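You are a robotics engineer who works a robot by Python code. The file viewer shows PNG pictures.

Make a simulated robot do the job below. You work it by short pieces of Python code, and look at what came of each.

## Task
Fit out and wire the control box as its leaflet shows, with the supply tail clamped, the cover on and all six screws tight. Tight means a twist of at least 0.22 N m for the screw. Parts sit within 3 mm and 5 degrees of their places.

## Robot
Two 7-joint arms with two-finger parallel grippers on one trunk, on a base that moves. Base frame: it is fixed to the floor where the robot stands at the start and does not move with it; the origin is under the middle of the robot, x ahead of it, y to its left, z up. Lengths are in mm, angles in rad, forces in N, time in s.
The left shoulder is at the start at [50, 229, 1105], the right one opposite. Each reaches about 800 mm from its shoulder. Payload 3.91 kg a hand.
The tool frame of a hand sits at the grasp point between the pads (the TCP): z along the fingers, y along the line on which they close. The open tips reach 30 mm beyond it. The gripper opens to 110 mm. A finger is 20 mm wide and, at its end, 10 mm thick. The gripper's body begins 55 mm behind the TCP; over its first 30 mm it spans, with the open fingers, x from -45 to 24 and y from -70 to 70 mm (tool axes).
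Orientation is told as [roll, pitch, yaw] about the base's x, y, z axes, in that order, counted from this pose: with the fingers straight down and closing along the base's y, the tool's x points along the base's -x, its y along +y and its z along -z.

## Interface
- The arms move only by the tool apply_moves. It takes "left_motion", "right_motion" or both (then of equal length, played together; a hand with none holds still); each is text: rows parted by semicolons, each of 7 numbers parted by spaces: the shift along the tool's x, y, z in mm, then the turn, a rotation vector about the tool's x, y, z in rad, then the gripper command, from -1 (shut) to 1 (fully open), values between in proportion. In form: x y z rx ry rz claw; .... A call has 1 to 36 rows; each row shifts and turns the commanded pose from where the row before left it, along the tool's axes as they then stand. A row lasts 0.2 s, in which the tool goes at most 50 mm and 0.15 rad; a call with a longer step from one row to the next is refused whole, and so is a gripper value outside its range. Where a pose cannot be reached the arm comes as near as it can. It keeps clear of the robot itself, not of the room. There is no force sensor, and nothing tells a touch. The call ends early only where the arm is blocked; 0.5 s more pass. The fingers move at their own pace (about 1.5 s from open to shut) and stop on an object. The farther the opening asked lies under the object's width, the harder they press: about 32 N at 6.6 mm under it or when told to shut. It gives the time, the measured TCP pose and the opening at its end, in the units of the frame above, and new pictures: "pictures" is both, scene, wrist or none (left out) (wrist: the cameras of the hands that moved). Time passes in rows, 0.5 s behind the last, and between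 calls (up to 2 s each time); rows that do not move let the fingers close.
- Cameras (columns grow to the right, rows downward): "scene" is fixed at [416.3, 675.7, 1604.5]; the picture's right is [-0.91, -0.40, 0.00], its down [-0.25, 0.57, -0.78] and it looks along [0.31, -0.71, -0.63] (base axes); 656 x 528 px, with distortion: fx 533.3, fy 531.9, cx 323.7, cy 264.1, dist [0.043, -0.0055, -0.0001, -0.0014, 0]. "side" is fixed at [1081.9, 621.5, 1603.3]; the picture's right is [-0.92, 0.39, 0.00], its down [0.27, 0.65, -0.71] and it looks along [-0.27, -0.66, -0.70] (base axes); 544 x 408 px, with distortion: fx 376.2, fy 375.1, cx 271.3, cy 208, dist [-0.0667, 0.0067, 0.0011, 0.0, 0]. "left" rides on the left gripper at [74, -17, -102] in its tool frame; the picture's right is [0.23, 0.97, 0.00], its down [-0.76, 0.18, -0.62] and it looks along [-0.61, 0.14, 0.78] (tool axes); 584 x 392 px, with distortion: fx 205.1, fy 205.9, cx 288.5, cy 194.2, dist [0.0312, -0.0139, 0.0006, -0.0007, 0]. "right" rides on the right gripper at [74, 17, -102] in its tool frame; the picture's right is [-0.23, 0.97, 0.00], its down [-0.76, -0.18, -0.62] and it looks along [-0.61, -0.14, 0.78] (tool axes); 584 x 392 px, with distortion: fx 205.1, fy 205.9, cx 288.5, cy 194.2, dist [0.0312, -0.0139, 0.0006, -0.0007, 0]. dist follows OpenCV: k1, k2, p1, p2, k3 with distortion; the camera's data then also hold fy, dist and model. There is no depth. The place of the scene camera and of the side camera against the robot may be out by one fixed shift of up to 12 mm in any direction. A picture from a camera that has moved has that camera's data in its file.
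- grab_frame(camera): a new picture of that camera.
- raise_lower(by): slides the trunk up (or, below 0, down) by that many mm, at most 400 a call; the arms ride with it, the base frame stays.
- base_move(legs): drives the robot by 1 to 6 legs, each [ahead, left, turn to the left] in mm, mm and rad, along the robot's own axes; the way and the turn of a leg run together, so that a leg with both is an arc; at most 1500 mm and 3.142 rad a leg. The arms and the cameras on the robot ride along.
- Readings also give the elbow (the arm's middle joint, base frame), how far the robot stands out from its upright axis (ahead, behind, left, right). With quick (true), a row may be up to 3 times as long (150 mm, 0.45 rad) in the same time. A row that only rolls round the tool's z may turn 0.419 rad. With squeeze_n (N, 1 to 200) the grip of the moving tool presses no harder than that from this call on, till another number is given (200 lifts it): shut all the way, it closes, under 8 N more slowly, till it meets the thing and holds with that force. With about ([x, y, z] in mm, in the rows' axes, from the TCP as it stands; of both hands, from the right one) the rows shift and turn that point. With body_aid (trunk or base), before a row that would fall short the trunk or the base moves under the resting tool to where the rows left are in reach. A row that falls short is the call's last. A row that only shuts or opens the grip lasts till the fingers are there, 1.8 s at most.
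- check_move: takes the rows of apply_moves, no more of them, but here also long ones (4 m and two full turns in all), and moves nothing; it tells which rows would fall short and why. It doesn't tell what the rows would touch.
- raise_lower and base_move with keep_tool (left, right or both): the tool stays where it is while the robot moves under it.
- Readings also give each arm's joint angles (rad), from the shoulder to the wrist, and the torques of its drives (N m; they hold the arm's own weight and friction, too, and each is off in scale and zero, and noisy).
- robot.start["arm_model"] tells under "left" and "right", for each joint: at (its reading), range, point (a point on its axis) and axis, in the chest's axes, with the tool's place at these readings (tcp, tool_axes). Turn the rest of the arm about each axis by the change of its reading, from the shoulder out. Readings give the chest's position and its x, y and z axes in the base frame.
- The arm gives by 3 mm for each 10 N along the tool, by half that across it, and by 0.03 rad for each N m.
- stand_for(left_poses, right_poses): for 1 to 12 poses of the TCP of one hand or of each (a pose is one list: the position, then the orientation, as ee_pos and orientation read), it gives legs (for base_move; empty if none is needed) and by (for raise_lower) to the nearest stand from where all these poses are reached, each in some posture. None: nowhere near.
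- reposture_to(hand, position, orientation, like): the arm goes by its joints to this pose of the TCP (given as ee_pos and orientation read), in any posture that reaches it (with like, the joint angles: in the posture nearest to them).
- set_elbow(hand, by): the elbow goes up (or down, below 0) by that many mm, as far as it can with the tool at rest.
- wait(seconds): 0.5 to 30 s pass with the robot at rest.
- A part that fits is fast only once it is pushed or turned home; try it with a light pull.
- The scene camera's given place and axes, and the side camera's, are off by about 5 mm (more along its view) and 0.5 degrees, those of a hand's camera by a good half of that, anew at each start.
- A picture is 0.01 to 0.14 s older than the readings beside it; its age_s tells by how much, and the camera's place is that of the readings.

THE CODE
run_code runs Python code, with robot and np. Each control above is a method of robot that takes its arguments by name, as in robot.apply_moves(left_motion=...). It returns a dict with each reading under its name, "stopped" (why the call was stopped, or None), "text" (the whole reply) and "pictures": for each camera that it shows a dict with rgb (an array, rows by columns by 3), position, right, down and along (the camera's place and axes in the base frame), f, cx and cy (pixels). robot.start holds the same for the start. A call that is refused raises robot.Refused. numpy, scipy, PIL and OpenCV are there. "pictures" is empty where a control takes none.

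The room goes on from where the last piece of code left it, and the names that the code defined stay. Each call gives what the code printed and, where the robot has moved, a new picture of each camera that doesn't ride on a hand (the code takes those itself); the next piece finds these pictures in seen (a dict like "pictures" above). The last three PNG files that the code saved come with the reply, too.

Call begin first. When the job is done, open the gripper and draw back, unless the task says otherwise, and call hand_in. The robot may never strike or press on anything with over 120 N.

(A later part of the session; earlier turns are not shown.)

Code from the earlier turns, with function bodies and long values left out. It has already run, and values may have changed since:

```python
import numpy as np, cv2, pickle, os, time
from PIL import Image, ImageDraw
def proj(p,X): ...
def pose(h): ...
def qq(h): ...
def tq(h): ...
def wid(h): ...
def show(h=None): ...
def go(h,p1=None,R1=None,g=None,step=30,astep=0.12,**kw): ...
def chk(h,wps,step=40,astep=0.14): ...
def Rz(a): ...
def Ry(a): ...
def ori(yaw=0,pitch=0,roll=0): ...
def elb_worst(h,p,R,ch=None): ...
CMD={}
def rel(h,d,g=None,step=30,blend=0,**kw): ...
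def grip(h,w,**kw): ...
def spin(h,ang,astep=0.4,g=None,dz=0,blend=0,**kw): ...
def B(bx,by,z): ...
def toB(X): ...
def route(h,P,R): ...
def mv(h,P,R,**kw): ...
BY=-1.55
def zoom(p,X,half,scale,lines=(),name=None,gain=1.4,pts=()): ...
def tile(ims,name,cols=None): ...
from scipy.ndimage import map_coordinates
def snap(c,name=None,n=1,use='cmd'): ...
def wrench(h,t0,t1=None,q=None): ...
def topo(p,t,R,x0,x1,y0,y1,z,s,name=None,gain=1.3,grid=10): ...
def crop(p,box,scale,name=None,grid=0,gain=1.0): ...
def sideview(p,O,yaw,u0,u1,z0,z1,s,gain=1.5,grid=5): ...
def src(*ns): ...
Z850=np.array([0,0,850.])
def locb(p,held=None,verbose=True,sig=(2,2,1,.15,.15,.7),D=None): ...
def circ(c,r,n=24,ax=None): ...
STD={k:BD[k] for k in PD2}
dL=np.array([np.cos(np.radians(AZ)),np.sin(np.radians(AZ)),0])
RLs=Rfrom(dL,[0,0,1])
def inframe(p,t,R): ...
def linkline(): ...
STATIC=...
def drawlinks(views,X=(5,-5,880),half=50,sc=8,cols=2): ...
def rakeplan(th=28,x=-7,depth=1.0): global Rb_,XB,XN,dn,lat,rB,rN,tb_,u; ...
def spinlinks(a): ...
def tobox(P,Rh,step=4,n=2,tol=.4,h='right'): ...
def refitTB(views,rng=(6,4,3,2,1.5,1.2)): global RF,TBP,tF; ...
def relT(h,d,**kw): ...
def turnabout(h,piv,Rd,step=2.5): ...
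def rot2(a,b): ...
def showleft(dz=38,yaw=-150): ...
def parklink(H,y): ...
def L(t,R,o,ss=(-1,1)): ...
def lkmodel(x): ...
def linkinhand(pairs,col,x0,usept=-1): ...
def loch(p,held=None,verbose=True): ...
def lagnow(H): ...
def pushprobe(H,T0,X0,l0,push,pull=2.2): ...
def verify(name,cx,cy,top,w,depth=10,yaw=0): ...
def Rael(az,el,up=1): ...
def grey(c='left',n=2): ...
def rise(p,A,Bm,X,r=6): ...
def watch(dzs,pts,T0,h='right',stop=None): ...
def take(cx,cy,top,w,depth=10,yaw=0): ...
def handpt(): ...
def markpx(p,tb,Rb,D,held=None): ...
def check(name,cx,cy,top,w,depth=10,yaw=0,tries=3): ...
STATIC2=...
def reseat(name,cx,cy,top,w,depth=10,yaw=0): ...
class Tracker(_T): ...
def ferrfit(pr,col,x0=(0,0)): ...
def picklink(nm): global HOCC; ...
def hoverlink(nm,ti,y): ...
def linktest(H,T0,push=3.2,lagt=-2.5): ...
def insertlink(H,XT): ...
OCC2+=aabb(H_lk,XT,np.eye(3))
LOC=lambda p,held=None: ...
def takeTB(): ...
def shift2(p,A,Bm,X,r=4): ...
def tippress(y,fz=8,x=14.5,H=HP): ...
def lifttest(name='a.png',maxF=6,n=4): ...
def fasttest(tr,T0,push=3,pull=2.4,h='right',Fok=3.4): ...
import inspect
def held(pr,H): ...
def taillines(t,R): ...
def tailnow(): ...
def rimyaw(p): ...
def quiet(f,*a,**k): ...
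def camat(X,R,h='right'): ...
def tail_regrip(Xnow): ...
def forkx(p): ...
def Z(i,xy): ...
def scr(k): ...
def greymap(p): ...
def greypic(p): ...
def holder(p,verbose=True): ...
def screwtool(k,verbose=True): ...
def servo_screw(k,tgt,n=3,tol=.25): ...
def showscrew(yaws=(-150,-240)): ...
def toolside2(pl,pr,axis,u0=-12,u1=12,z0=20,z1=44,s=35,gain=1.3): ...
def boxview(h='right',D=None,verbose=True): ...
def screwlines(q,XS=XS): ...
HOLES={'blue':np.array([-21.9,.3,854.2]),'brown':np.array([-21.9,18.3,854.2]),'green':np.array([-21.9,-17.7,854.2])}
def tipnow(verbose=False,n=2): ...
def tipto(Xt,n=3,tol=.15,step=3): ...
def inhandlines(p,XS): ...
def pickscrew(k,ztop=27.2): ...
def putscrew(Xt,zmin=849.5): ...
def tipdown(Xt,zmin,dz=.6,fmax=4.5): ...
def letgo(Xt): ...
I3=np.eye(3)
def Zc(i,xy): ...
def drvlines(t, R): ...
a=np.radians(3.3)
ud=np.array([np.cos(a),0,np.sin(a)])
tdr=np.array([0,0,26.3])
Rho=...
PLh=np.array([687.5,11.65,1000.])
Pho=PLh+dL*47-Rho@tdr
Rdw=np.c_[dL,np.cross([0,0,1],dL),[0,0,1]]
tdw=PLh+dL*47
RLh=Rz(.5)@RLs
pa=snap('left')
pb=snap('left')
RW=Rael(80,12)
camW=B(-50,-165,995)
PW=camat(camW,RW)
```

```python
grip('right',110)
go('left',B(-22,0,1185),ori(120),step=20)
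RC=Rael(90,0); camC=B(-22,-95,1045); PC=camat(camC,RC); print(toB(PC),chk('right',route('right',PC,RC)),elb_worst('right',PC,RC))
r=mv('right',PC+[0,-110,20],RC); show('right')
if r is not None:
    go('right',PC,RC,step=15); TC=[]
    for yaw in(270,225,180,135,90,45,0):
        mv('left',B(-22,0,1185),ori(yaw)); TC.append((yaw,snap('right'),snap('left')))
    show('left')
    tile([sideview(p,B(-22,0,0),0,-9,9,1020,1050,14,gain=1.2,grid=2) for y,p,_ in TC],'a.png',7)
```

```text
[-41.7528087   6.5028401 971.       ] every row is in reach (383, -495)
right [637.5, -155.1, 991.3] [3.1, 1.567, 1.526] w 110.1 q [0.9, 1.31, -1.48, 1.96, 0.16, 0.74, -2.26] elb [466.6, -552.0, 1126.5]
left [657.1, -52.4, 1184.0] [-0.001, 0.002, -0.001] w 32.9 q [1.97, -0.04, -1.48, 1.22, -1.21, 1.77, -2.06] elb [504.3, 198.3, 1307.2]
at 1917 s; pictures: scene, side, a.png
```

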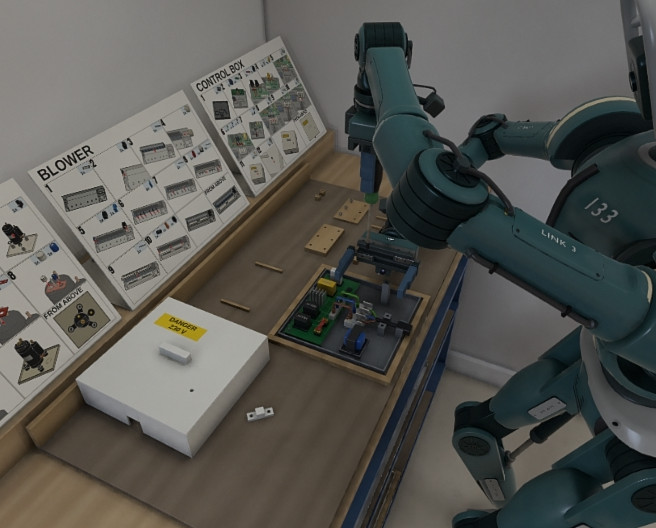

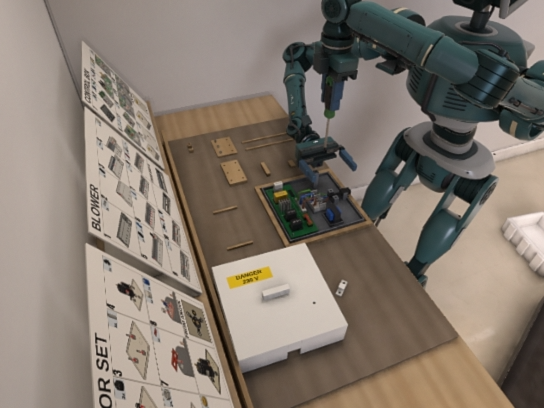

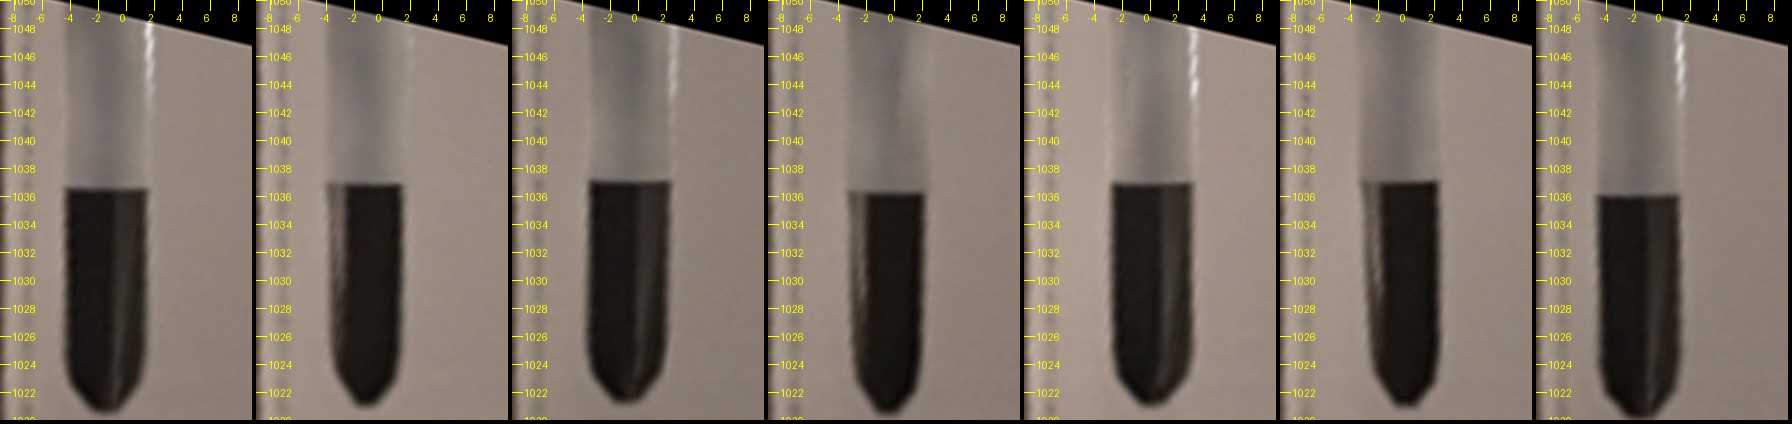

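```python
TIP=np.array([.5,-.7,164.2])
go('right',PC+[0,-130,0],RC,step=20); go('right',PW+[0,-50,40],RW,step=15); go('right',PW,RW,step=10); show('right')
def tipgo(X,yaw,**kw):
    R=Rz(BY)@ori(yaw); return mv('left',B(*X)-R@TIP,R,**kw)
tipgo([-21.9,.3,960],270); tipgo([-21.9,.3,873],270,step=12); show('left')
qr=boxview('right'); ql=boxview('left')
def tiplines(X): return [(np.array([X,X+[0,0,15.8]]),(255,0,255)),(circ(X+[0,0,15.8],3),(255,0,255))]
Xl=ql['tcp']+ql['Rt']@TIP; print('by left camera',Xl.round(2))
HD=[(circ(X+[0,0,9.1],3),(0,255,0)) for X in HOLES.values()]
tile([zoom(qr,[-22,0,872],(40,40),11,lines=tiplines(Xl)+HD,gain=1.3),zoom(ql,[-22,0,872],(32,32),13.75,lines=tiplines(Xl)+HD,gain=1.3)],'a.png',2)
```

```text
right [624.2, -129.7, 900.8] [0.009, 1.362, -1.737] w 110.1 q [0.78, 1.23, -1.54, 2.0, 0.3, 0.37, -2.55] elb [471.6, -539.2, 1097.4]
left [656.6, -54.0, 1037.6] [0.0, -0.003, -1.604] w 32.9 q [2.21, -0.17, -2.23, 1.42, -0.71, 1.07, 2.44] elb [478.4, 150.2, 1358.0]
pnp 3 marks, shift [ 0.31 -2.34 -0.29  0.09  0.01  0.04] max res 0.18 []
pnp 7 marks, shift [1.33 0.33 0.41 0.02 0.02 0.05] max res 0.53 []
by left camera [-23.73  -0.35 872.68]
at 1932 s; pictures: scene, side, a.png
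```

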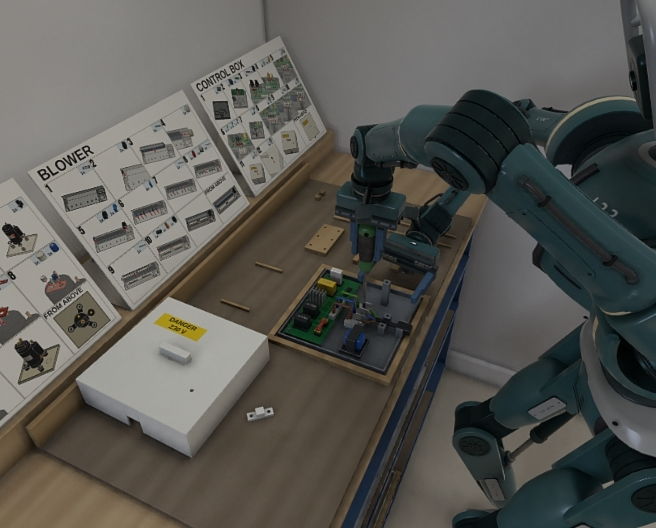

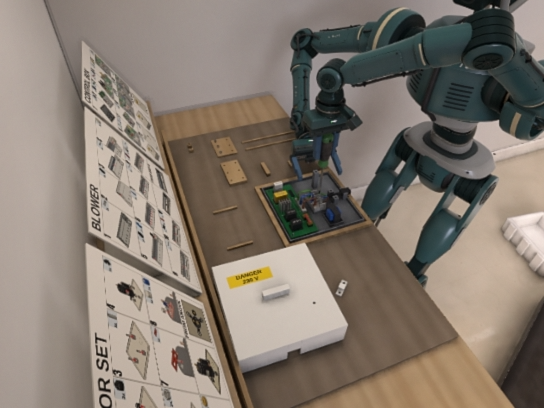

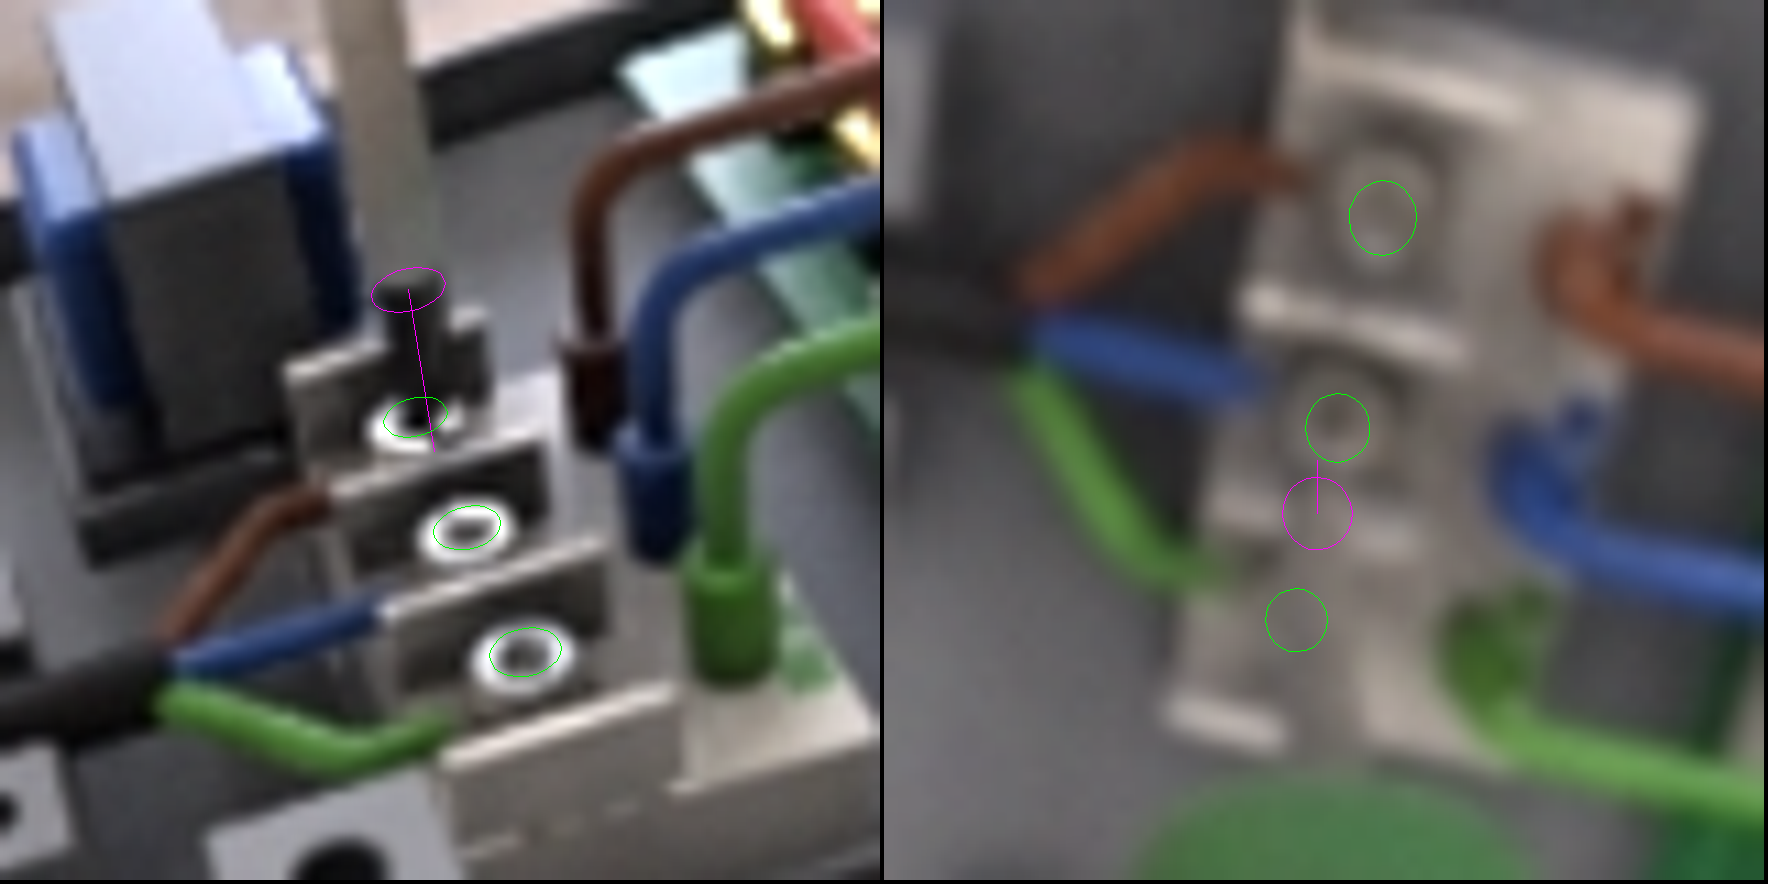

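```python
ims=[]; CAL=[]
def sv(q,y,x0,x1,z0,z1,s,gain=1.3,marks=()):
    im=sideview(q,[0,y],0,x0,x1,z0,z1,s,gain=gain,grid=2); d=ImageDraw.Draw(im)
    for X,col in marks:
        u,v=(X[0]-x0)*s,(z1-X[2])*s; d.line([u-8,v,u+8,v],fill=col); d.line([u,v-8,u,v+8],fill=col)
    return im
for yaw in(270,180,90,0):
    tipgo([-21.9,.3,868],yaw,step=6); ql=boxview('left'); Xl=ql['tcp']+ql['Rt']@TIP; p=snap('right'); r=dict(qr); r['rgb']=p['rgb']; print(yaw,Xl.round(2)); CAL.append((yaw,Xl,r))
    ims.append(sv(r,Xl[1],-32,-12,856,892,22,marks=[(Xl,(255,0,255)),(Xl+[0,0,15.8],(255,0,255))]))
tile(ims,'a.png',4)
```

```text
pnp 7 marks, shift [-1.06 -2.81 -2.02  0.01  0.04 -0.08] max res 0.4 []
270 [-21.06   2.92 869.99]
pnp 8 marks, shift [-0.86 -0.28 -1.06  0.04  0.02 -0.17] max res 0.33 []
180 [-21.4    0.46 869.32]
pnp 10 marks, shift [ 2.62 -1.24 -0.46  0.11 -0.04 -0.48] max res 0.51 []
90 [-24.95   0.95 868.28]
pnp 5 marks, shift [ 0.55 -3.14  0.02 -0.03 -0.02 -0.62] max res 0.21 []
0 [-22.92   2.77 867.99]
at 1942 s; pictures: scene, side, a.png
```

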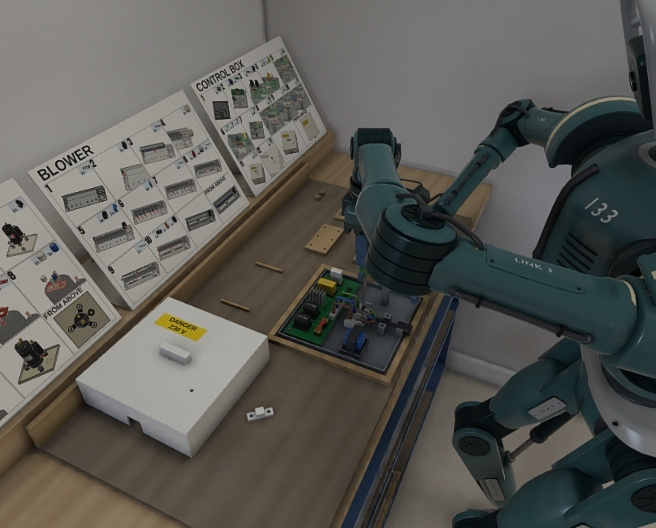

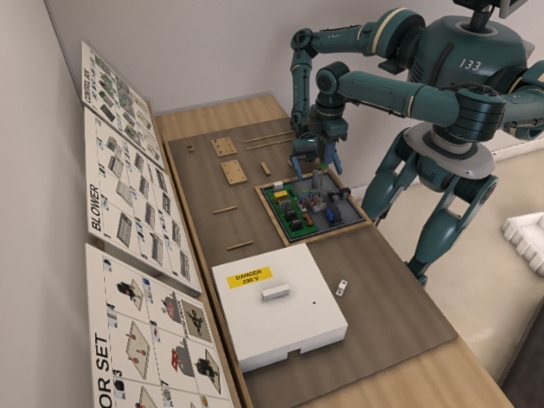

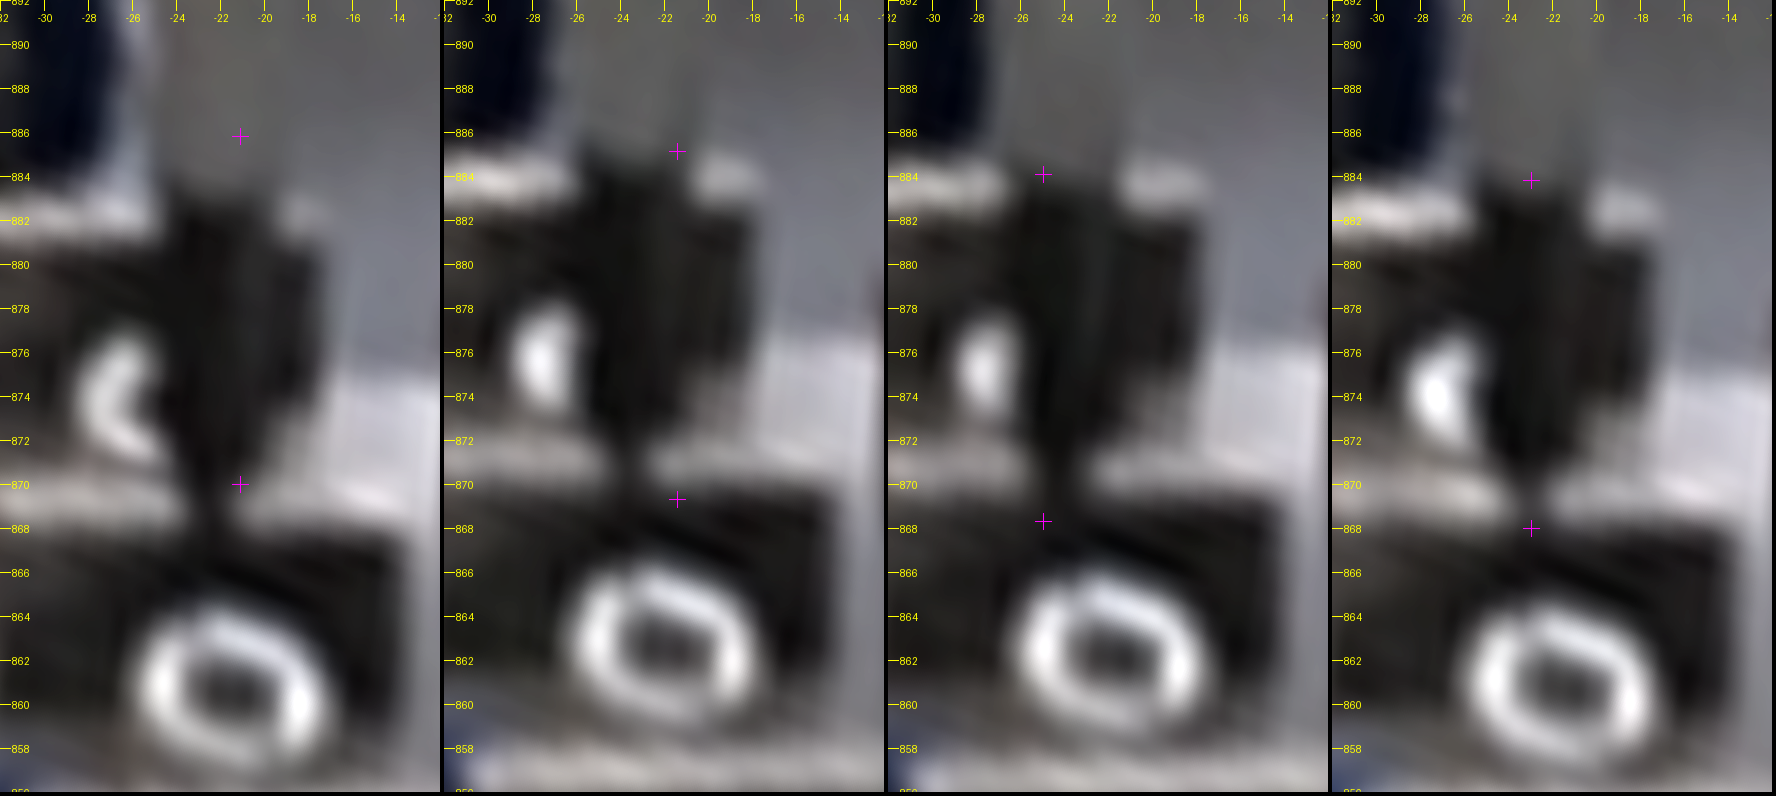

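```python
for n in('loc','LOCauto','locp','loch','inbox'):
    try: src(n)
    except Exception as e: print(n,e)
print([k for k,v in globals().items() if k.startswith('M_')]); print(len(STATIC),len(STATIC2),len(OCC2))
for lo,hi in OCC2: print(lo.round(1),hi.round(1))
p=snap('left'); crop(p,(130,0,450,200),5,gain=1.3,name='a.png')
```

```text
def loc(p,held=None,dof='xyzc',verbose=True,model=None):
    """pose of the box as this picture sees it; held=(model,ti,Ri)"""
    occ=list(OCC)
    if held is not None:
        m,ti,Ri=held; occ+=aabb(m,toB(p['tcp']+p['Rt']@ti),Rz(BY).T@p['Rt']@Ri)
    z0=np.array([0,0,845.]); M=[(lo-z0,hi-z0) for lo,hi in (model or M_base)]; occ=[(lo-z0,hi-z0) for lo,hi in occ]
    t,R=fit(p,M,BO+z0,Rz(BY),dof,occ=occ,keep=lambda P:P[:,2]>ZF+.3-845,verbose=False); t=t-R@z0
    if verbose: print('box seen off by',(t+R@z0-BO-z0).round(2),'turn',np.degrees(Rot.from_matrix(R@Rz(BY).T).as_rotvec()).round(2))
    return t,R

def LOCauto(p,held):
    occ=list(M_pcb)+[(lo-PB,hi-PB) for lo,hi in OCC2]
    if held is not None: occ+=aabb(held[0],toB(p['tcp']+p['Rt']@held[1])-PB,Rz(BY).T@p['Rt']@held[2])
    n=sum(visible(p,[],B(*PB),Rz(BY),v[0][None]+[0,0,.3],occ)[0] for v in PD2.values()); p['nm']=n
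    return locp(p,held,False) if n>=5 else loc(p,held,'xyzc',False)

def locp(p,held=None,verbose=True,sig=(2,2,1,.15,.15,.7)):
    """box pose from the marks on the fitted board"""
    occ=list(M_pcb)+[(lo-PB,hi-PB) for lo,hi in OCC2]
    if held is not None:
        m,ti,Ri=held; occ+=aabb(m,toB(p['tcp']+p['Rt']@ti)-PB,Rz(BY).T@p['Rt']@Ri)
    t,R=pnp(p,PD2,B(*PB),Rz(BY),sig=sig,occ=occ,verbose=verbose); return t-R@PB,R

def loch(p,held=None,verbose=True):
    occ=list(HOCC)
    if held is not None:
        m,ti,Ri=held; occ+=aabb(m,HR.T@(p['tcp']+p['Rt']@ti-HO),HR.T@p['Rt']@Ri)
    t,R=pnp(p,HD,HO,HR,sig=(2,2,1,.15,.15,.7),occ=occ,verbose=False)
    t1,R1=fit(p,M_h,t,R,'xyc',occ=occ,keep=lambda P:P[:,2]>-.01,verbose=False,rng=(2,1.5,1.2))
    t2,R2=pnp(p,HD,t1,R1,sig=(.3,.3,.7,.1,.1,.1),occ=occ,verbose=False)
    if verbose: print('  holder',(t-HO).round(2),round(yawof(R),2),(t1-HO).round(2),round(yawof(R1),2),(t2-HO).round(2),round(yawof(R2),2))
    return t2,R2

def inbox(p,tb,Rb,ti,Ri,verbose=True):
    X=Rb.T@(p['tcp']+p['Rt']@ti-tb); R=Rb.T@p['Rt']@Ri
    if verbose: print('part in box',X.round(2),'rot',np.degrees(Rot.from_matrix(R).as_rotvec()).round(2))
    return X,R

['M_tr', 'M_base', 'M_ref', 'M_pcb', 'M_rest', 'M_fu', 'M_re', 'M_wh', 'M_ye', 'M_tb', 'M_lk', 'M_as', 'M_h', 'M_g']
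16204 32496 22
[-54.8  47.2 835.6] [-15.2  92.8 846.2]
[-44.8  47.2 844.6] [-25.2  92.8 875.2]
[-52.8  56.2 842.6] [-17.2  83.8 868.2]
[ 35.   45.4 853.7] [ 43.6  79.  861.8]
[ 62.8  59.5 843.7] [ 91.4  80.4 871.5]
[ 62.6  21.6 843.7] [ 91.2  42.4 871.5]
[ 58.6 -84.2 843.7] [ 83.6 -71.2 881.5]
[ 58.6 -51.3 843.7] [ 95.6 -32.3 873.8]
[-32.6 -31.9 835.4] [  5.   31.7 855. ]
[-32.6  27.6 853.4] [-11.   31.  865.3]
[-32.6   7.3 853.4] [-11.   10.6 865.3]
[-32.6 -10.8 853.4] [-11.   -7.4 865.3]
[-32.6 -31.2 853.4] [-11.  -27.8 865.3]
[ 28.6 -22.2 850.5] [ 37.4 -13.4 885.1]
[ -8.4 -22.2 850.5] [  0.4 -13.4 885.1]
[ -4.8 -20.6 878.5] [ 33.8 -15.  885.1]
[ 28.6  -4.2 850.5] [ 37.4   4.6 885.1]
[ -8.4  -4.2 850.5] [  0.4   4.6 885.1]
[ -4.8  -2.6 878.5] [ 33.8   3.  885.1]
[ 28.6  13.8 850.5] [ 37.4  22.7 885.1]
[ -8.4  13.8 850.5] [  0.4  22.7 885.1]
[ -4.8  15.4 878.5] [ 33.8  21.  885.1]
at 1942 s; pictures: a.png
```

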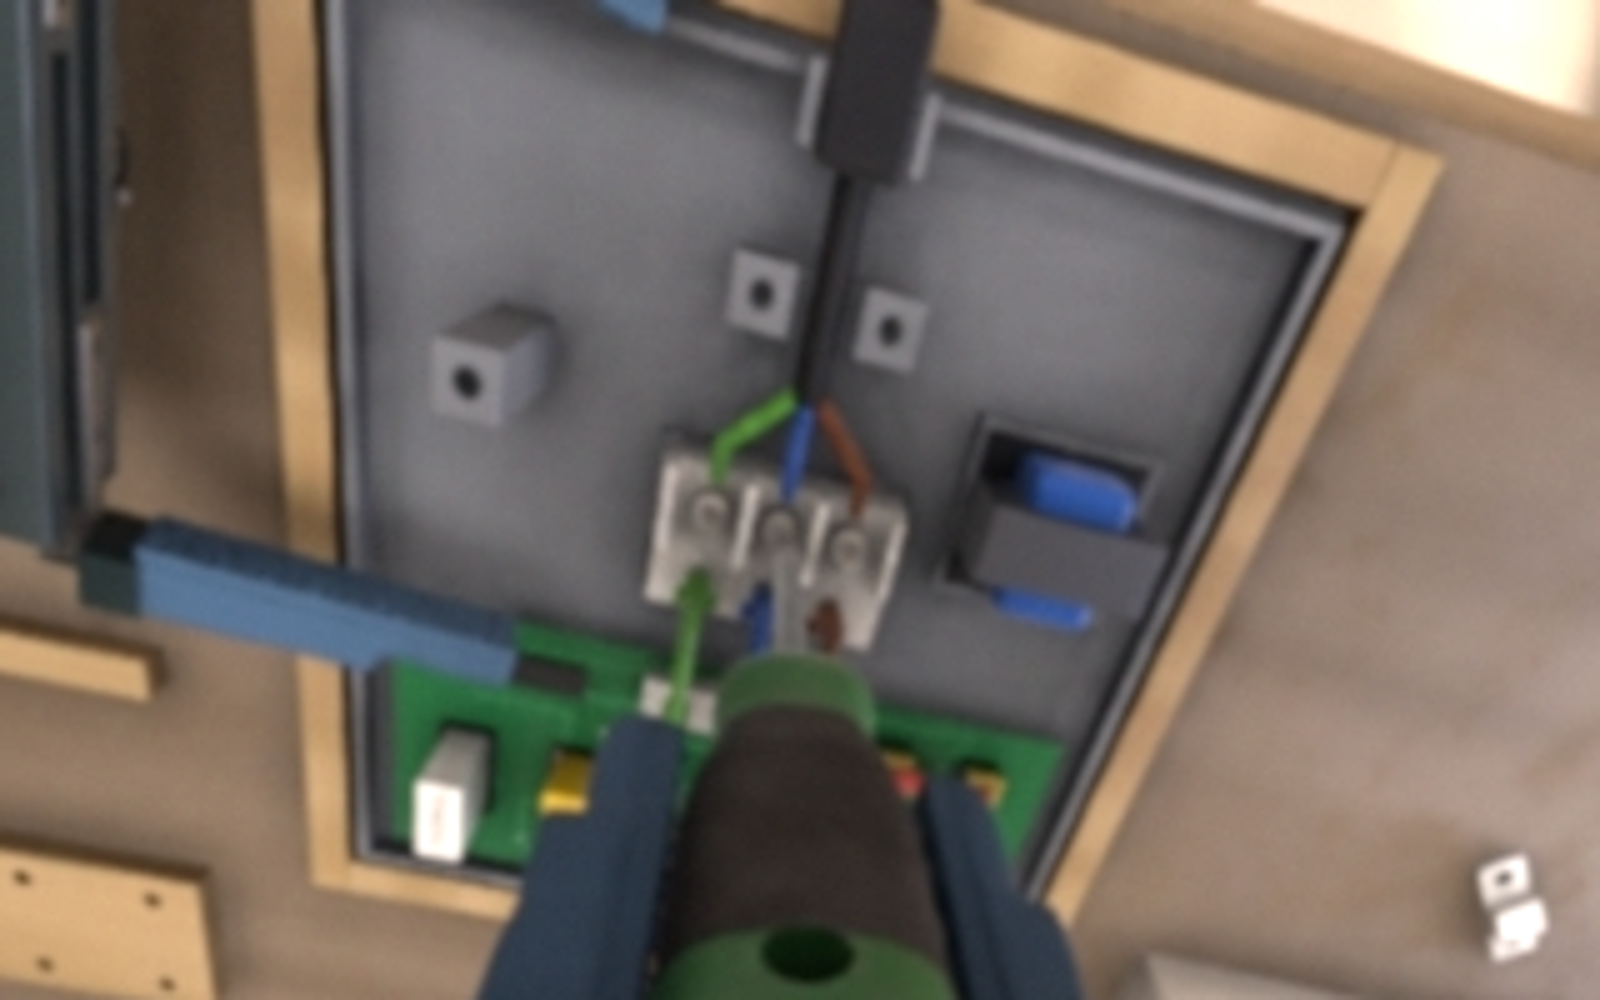

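```python
M_drv=[(np.array([-18,-18,-46.]),np.array([18,18,66.])),(np.array([-4.5,-5.5,66.]),np.array([4,3,165.]))]
HDRV=(M_drv,np.zeros(3),np.eye(3)); TIPC=np.array([-.5,-1.7,164.2])
DL={k:STD[k] for k in('cl','cr','cp','h1','h2','h3')}
def leftview(D=None,verbose=False):
    p=snap('left'); tb,Rb=locb(p,HDRV,verbose,sig=(3,3,1,.15,.15,.5),D=D or DL); q=inframe(p,tb,Rb); q['tcp']=Rb.T@(p['tcp']-tb); q['Rt']=Rb.T@p['Rt']
    q['tip']=q['tcp']+q['Rt']@TIPC; q['mtip']=toB(p['meas'][0]+p['meas'][1]@TIP); q['ctip']=toB(p['cmd'][0]+p['cmd'][1]@TIP); return q
ims=[]; ims2=[]
for yaw in(0,90,180,270):
    tipgo([-21.9,.3,868],yaw,step=6); ql=leftview(verbose=True); Xl=ql['tip']; p=snap('right'); r=dict(qr); r['rgb']=p['rgb']; print(yaw,Xl.round(2),'meas',ql['mtip'].round(2),qq('left').round(2))
    ims.append(sv(r,Xl[1],-32,-12,856,892,22,marks=[(Xl,(255,0,255)),(Xl+[0,0,15.8],(255,0,255))]))
    ims2.append(zoom(ql,[-22,0,863],(110,80),2,lines=[(circ(v[0]+Z850,4),(255,0,255)) for v in DL.values()]))
tile(ims,'a.png',4); tile(ims2,'b.png',4)
```

```text
pnp 3 marks, shift [ 1.23 -2.95 -0.61 -0.01 -0.02  0.02] max res 0.18 []
0 [-22.51   2.39 868.74] meas [-23.38   0.8  868.4 ] [ 1.79  0.01 -1.71  1.42 -1.33  1.47 -2.02]
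pnp 3 marks, shift [ 1.02 -0.66 -0.27 -0.01 -0.02 -0.17] max res 0.09 []
90 [-22.65   1.69 868.31] meas [-24.91  -0.73 868.1 ] [ 1.87 -0.   -1.82  1.43 -1.23  1.38 -0.46]
pnp 1 marks, shift [ 0.69  0.93 -0.07  0.    0.    0.01] max res 0.01 []
180 [-23.89   0.33 868.16] meas [-23.17   0.31 868.4 ] [ 2.02 -0.06 -2.    1.43 -1.02  1.23  1.04]
pnp 2 marks, shift [-1.3  -1.54  0.12 -0.    0.    0.01] max res 0.07 []
270 [-21.63   0.92 867.91] meas [-21.94   0.77 868.3 ] [ 2.18 -0.16 -2.21  1.42 -0.75  1.09  2.47]
at 1952 s; pictures: scene, side, a.png, b.png
```

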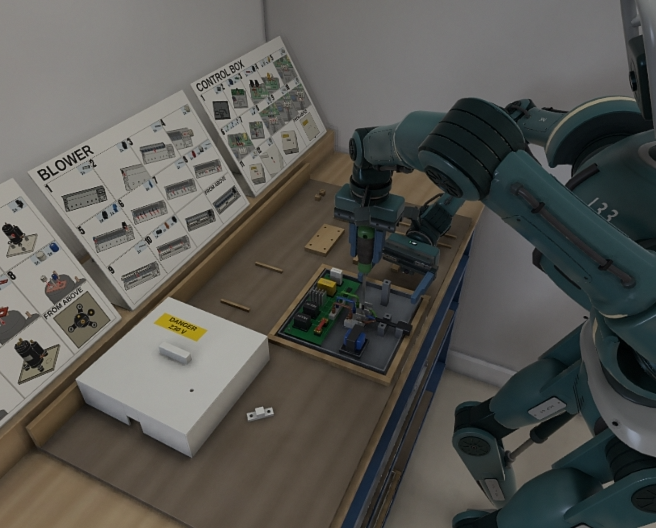

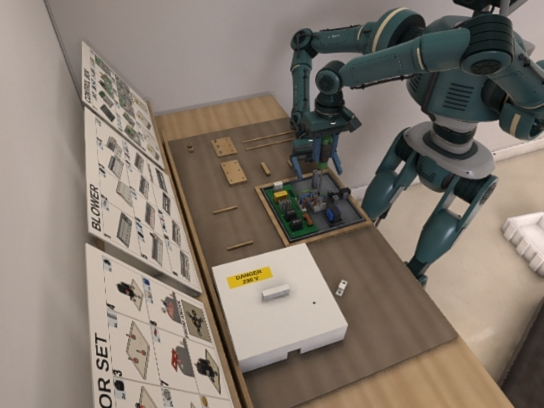

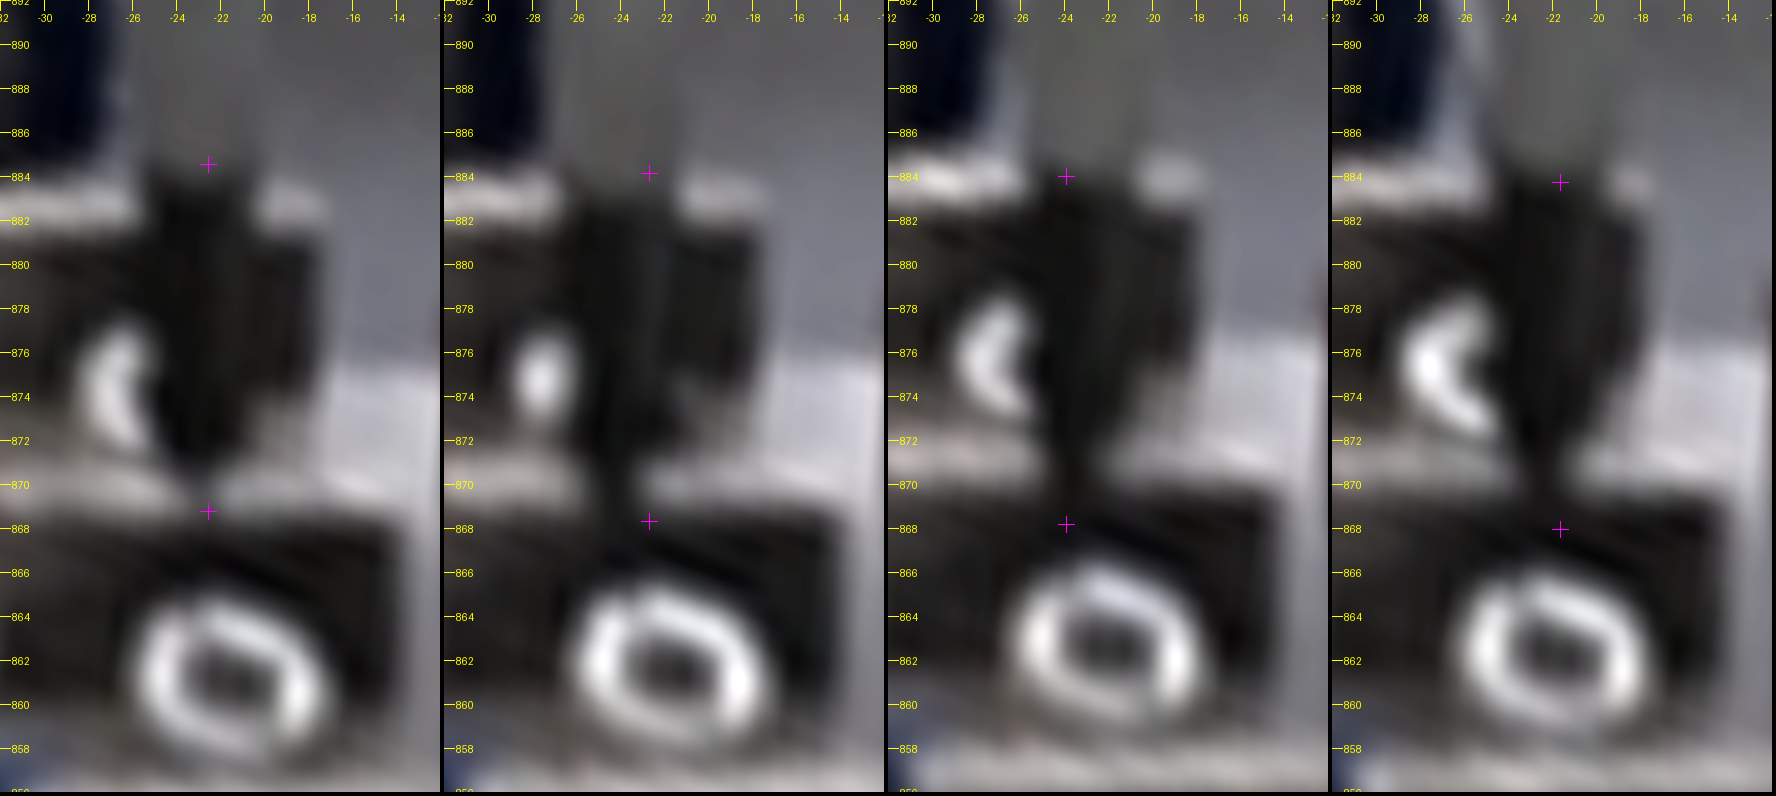

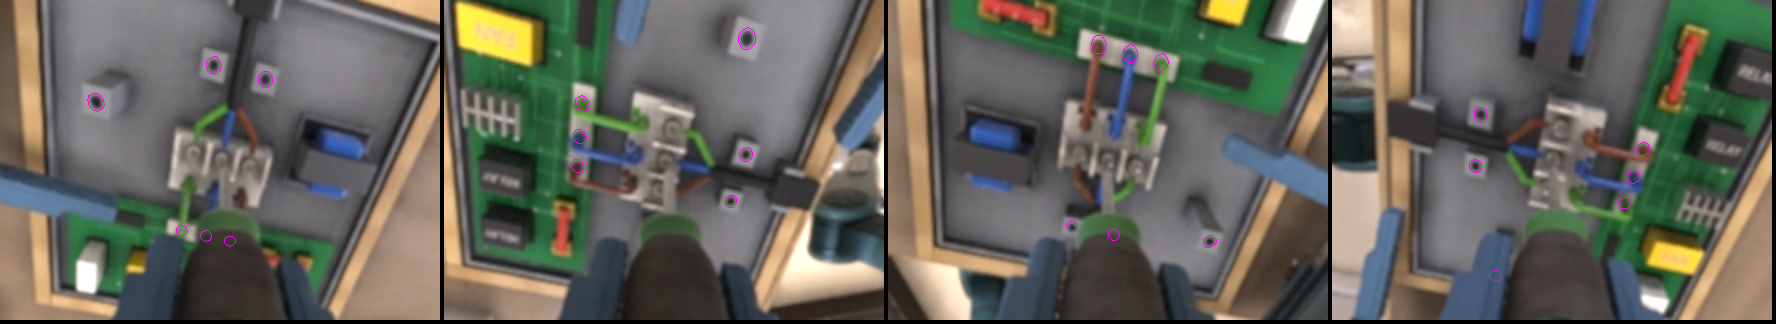

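```python
TIP=np.array([.25,.2,164.2]); 
def ltip(): P,R=pose('left')[:2]; return toB(P+R@TIP)
def lF(T0): return wrench('left',T0)[0]
tipgo([-21.9,.3,880],225,step=8); tipgo([-22,-46,880],225,step=10); tipgo([-22,-46,842],225,step=8)
T0=tq('left'); out=[]
for i in range(12):
    rel('left',[0,0,-1],step=2); c=toB(CMD['left'][0]+CMD['left'][1]@TIP); m=ltip(); F=lF(T0); print(c[2].round(2),m.round(2),F.round(1))
    if m[2]-c[2]>2.2: break
p=snap('right'); r=dict(qr); r['rgb']=p['rgb']; ql=leftview(verbose=True); print(ql['tip'].round(2))
im=topo(r,np.zeros(3),I3,-34,-10,-58,-30,836.3,28,gain=1.6,grid=2); im.save('a.png'); rel('left',[0,0,45],step=8)
```

```text
841.02 [-23.09 -45.51 841.8 ] [ 2.1 -1.6 -1.3]
840.02 [-24.64 -47.15 839.7 ] [ 0.6  0.3 -0.5]
839.02 [-23.67 -46.12 838.7 ] [ 2.5 -2.6 -0.6]
838.02 [-22.31 -44.49 838.2 ] [ 2.2 -2.2 -0.9]
837.02 [-24.78 -45.75 835.7 ] [ 2.1 -2.8 -0.9]
836.02 [-24.88 -45.86 835.6 ] [ 2.  -1.8 -1.5]
835.02 [-24.48 -45.64 834.8 ] [ 0.7 -1.4 -0.7]
834.02 [-24.48 -45.64 834.8 ] [ 1.1 -1.2 -0.3]
833.02 [-24.48 -45.54 834.8 ] [ 3.7 -3.1 -3.2]
832.02 [-24.45 -45.43 834.8 ] [ 1.  -0.9 -4.9]
pnp 2 marks, shift [-0.1  -0.25 -0.03 -0.   -0.   -0.03] max res 0.04 []
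[-26.21 -44.37 834.84]
at 1963 s; pictures: scene, side, a.png
```

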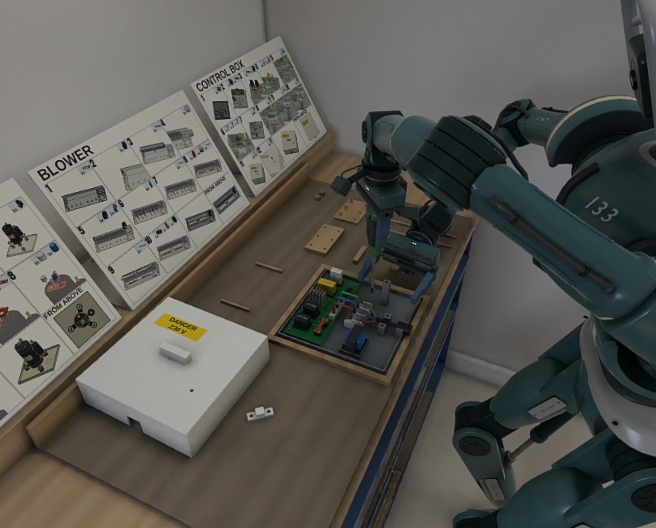

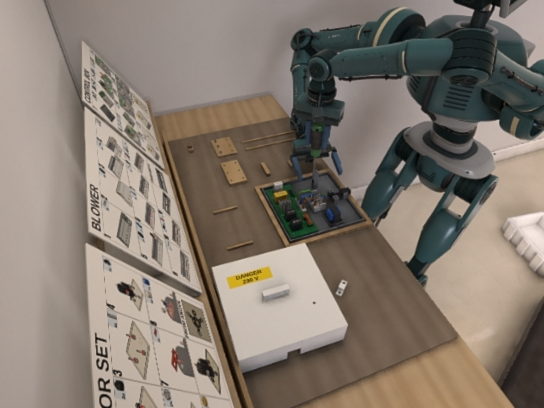

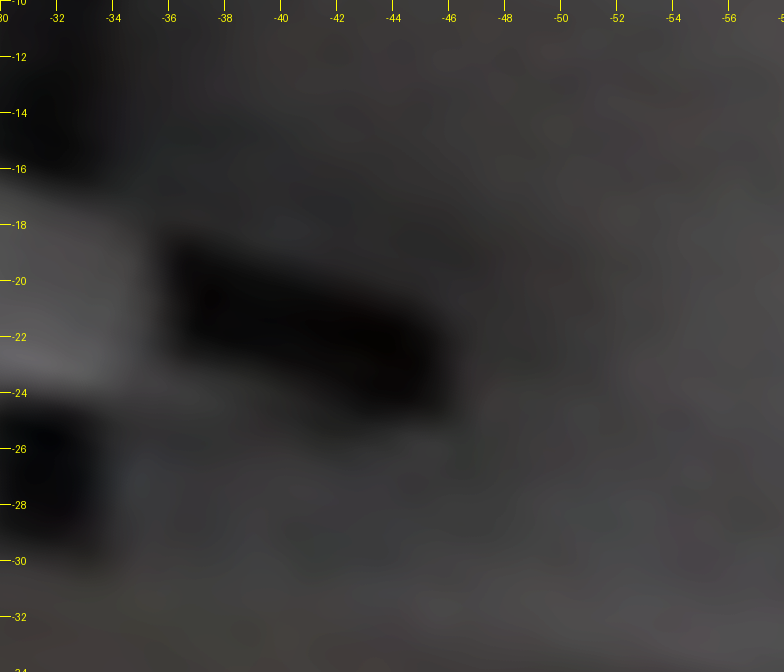

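```python
TOFF=np.array([1.4,-1.2,-1.5]); LY=[0]
def tipgo(X,yaw,**kw):
    R=Rz(BY)@ori(yaw); LY[0]=yaw; return mv('left',B(*(np.array(X,float)+TOFF))-R@TIP,R,**kw)
def ctip(): return toB(CMD['left'][0]+CMD['left'][1]@TIP)-TOFF
def mz(): return pose('left')[0][2]-TIP[2]-TOFF[2]
def rview(X,half=(22,22),scale=10,lines=()):
    p=snap('right'); r=dict(qr); r['rgb']=p['rgb']; return zoom(r,X,half,scale,gain=1.3,lines=lines)
SX={'blue':np.array([-21.8,.4]),'brown':np.array([-21.8,18.5]),'green':np.array([-21.9,-17.5])}
S=SX['blue']
tipgo([*S,885],270,step=10); tipgo([*S,866],270,step=6); T0=tq('left'); ims=[rview([*S,866])]
for z in(864,862.5,861,859.5,858):
    tipgo([*S,z],270,step=2); print(z,'meas z %.1f'%mz(),lF(T0).round(1),'j7 %.3f'%tq('left')[6]); ims.append(rview([*S,866]))
    if mz()-z>2.4: break
tile(ims,'a.png',3)
```

```text
864 meas z 864.3 [-0.5  0.4 -1.4] j7 -0.070
862.5 meas z 864.2 [-0.7  0.4 -1.7] j7 0.010
861 meas z 860.0 [-0.6  0.3 -0.2] j7 0.000
859.5 meas z 859.6 [-0.7 -0.3 -2.6] j7 0.040
!! dev left [-1.8  0.1  3.6] [-0.06 -0.11  0.05]
858 meas z 861.6 [-0.4 -0.3 -5.7] j7 -0.030
at 1968 s; pictures: scene, side, a.png
```

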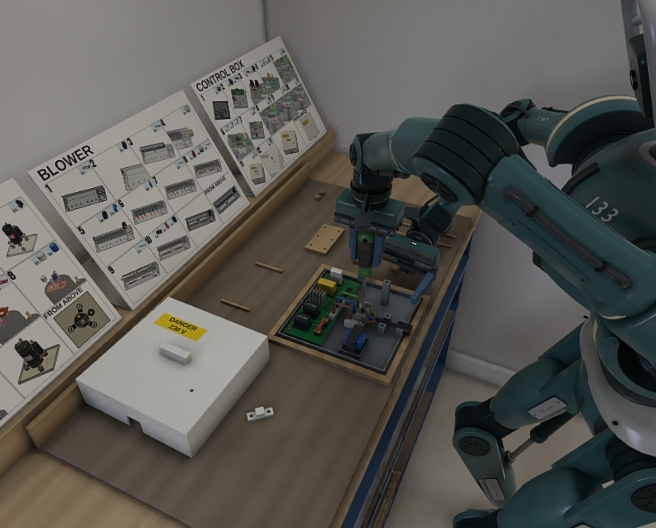

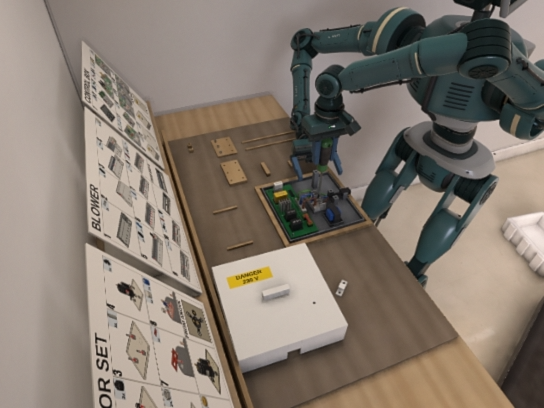

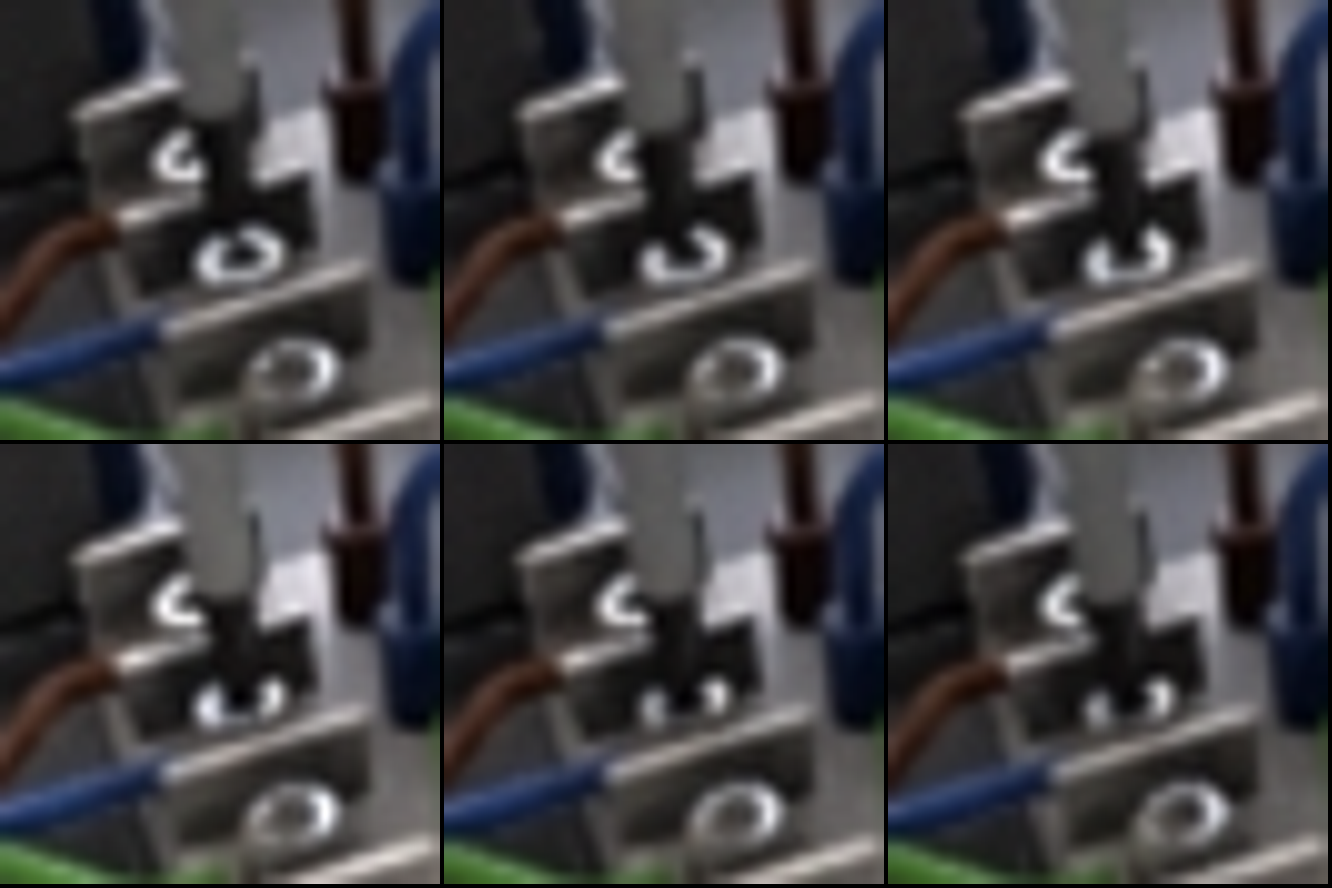

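```python
def bandz(S,zc,n=2,q=None):
    q=q or qr; G=np.mean([snap('right')['rgb'].astype(float).mean(2) for i in range(n)],0)
    u=np.r_[S-q['position'][:2],0]; u/=np.linalg.norm(u); w=np.array([-u[1],u[0],0]); zs=np.arange(zc+15.8-5,zc+15.8+5,.05)
    v=np.mean([map_coordinates(G,proj(q,np.r_[S,0]-u*np.sqrt(9-s*s)+w*s+np.outer(zs,[0,0,1]))[:,::-1].T,order=1) for s in(-1.2,-.6,0,.6,1.2)],0)
    g=np.gradient(cv2.GaussianBlur(v[None],(0,0),8)[0]); i=np.argmax(g[20:-20])+20; wt=np.clip(g[i-20:i+21],0,None)**2
    return (wt*zs[i-20:i+21]).sum()/wt.sum()-15.8
def j7(): return tq('left')[6]
def turn(deg,dz=0,astep=.3):
    spin('left',np.radians(deg),astep=astep,dz=dz); LY[0]-=deg
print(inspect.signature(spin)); zc=860.4; print('band z %.2f'%bandz(S,zc))
c0=ctip(); ims=[]
for i in range(9):
    turn(30); zc=bandz(S,zc); print(LY[0],'z %.2f'%zc,'cmd %.2f'%ctip()[2],lF(T0).round(1),'j7 %.3f'%j7(),'q7 %.3f'%qq('left')[6]); ims.append(rview([*S,866],(18,18),10))
    if abs(j7())>.3: break
tile(ims,'a.png',5)
```

```text
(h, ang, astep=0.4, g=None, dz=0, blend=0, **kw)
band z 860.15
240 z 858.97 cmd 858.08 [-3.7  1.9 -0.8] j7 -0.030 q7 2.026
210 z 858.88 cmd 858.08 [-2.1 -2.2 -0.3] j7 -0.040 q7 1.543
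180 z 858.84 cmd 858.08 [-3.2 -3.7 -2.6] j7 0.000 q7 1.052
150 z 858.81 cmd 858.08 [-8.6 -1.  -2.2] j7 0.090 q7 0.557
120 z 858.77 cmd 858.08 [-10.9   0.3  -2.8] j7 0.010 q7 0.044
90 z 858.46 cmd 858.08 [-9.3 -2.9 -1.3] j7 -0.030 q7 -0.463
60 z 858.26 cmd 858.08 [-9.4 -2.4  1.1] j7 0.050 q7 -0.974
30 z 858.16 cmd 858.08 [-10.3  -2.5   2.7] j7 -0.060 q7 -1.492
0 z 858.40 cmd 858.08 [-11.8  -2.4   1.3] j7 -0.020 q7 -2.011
at 1976 s; pictures: scene, side, a.png
```

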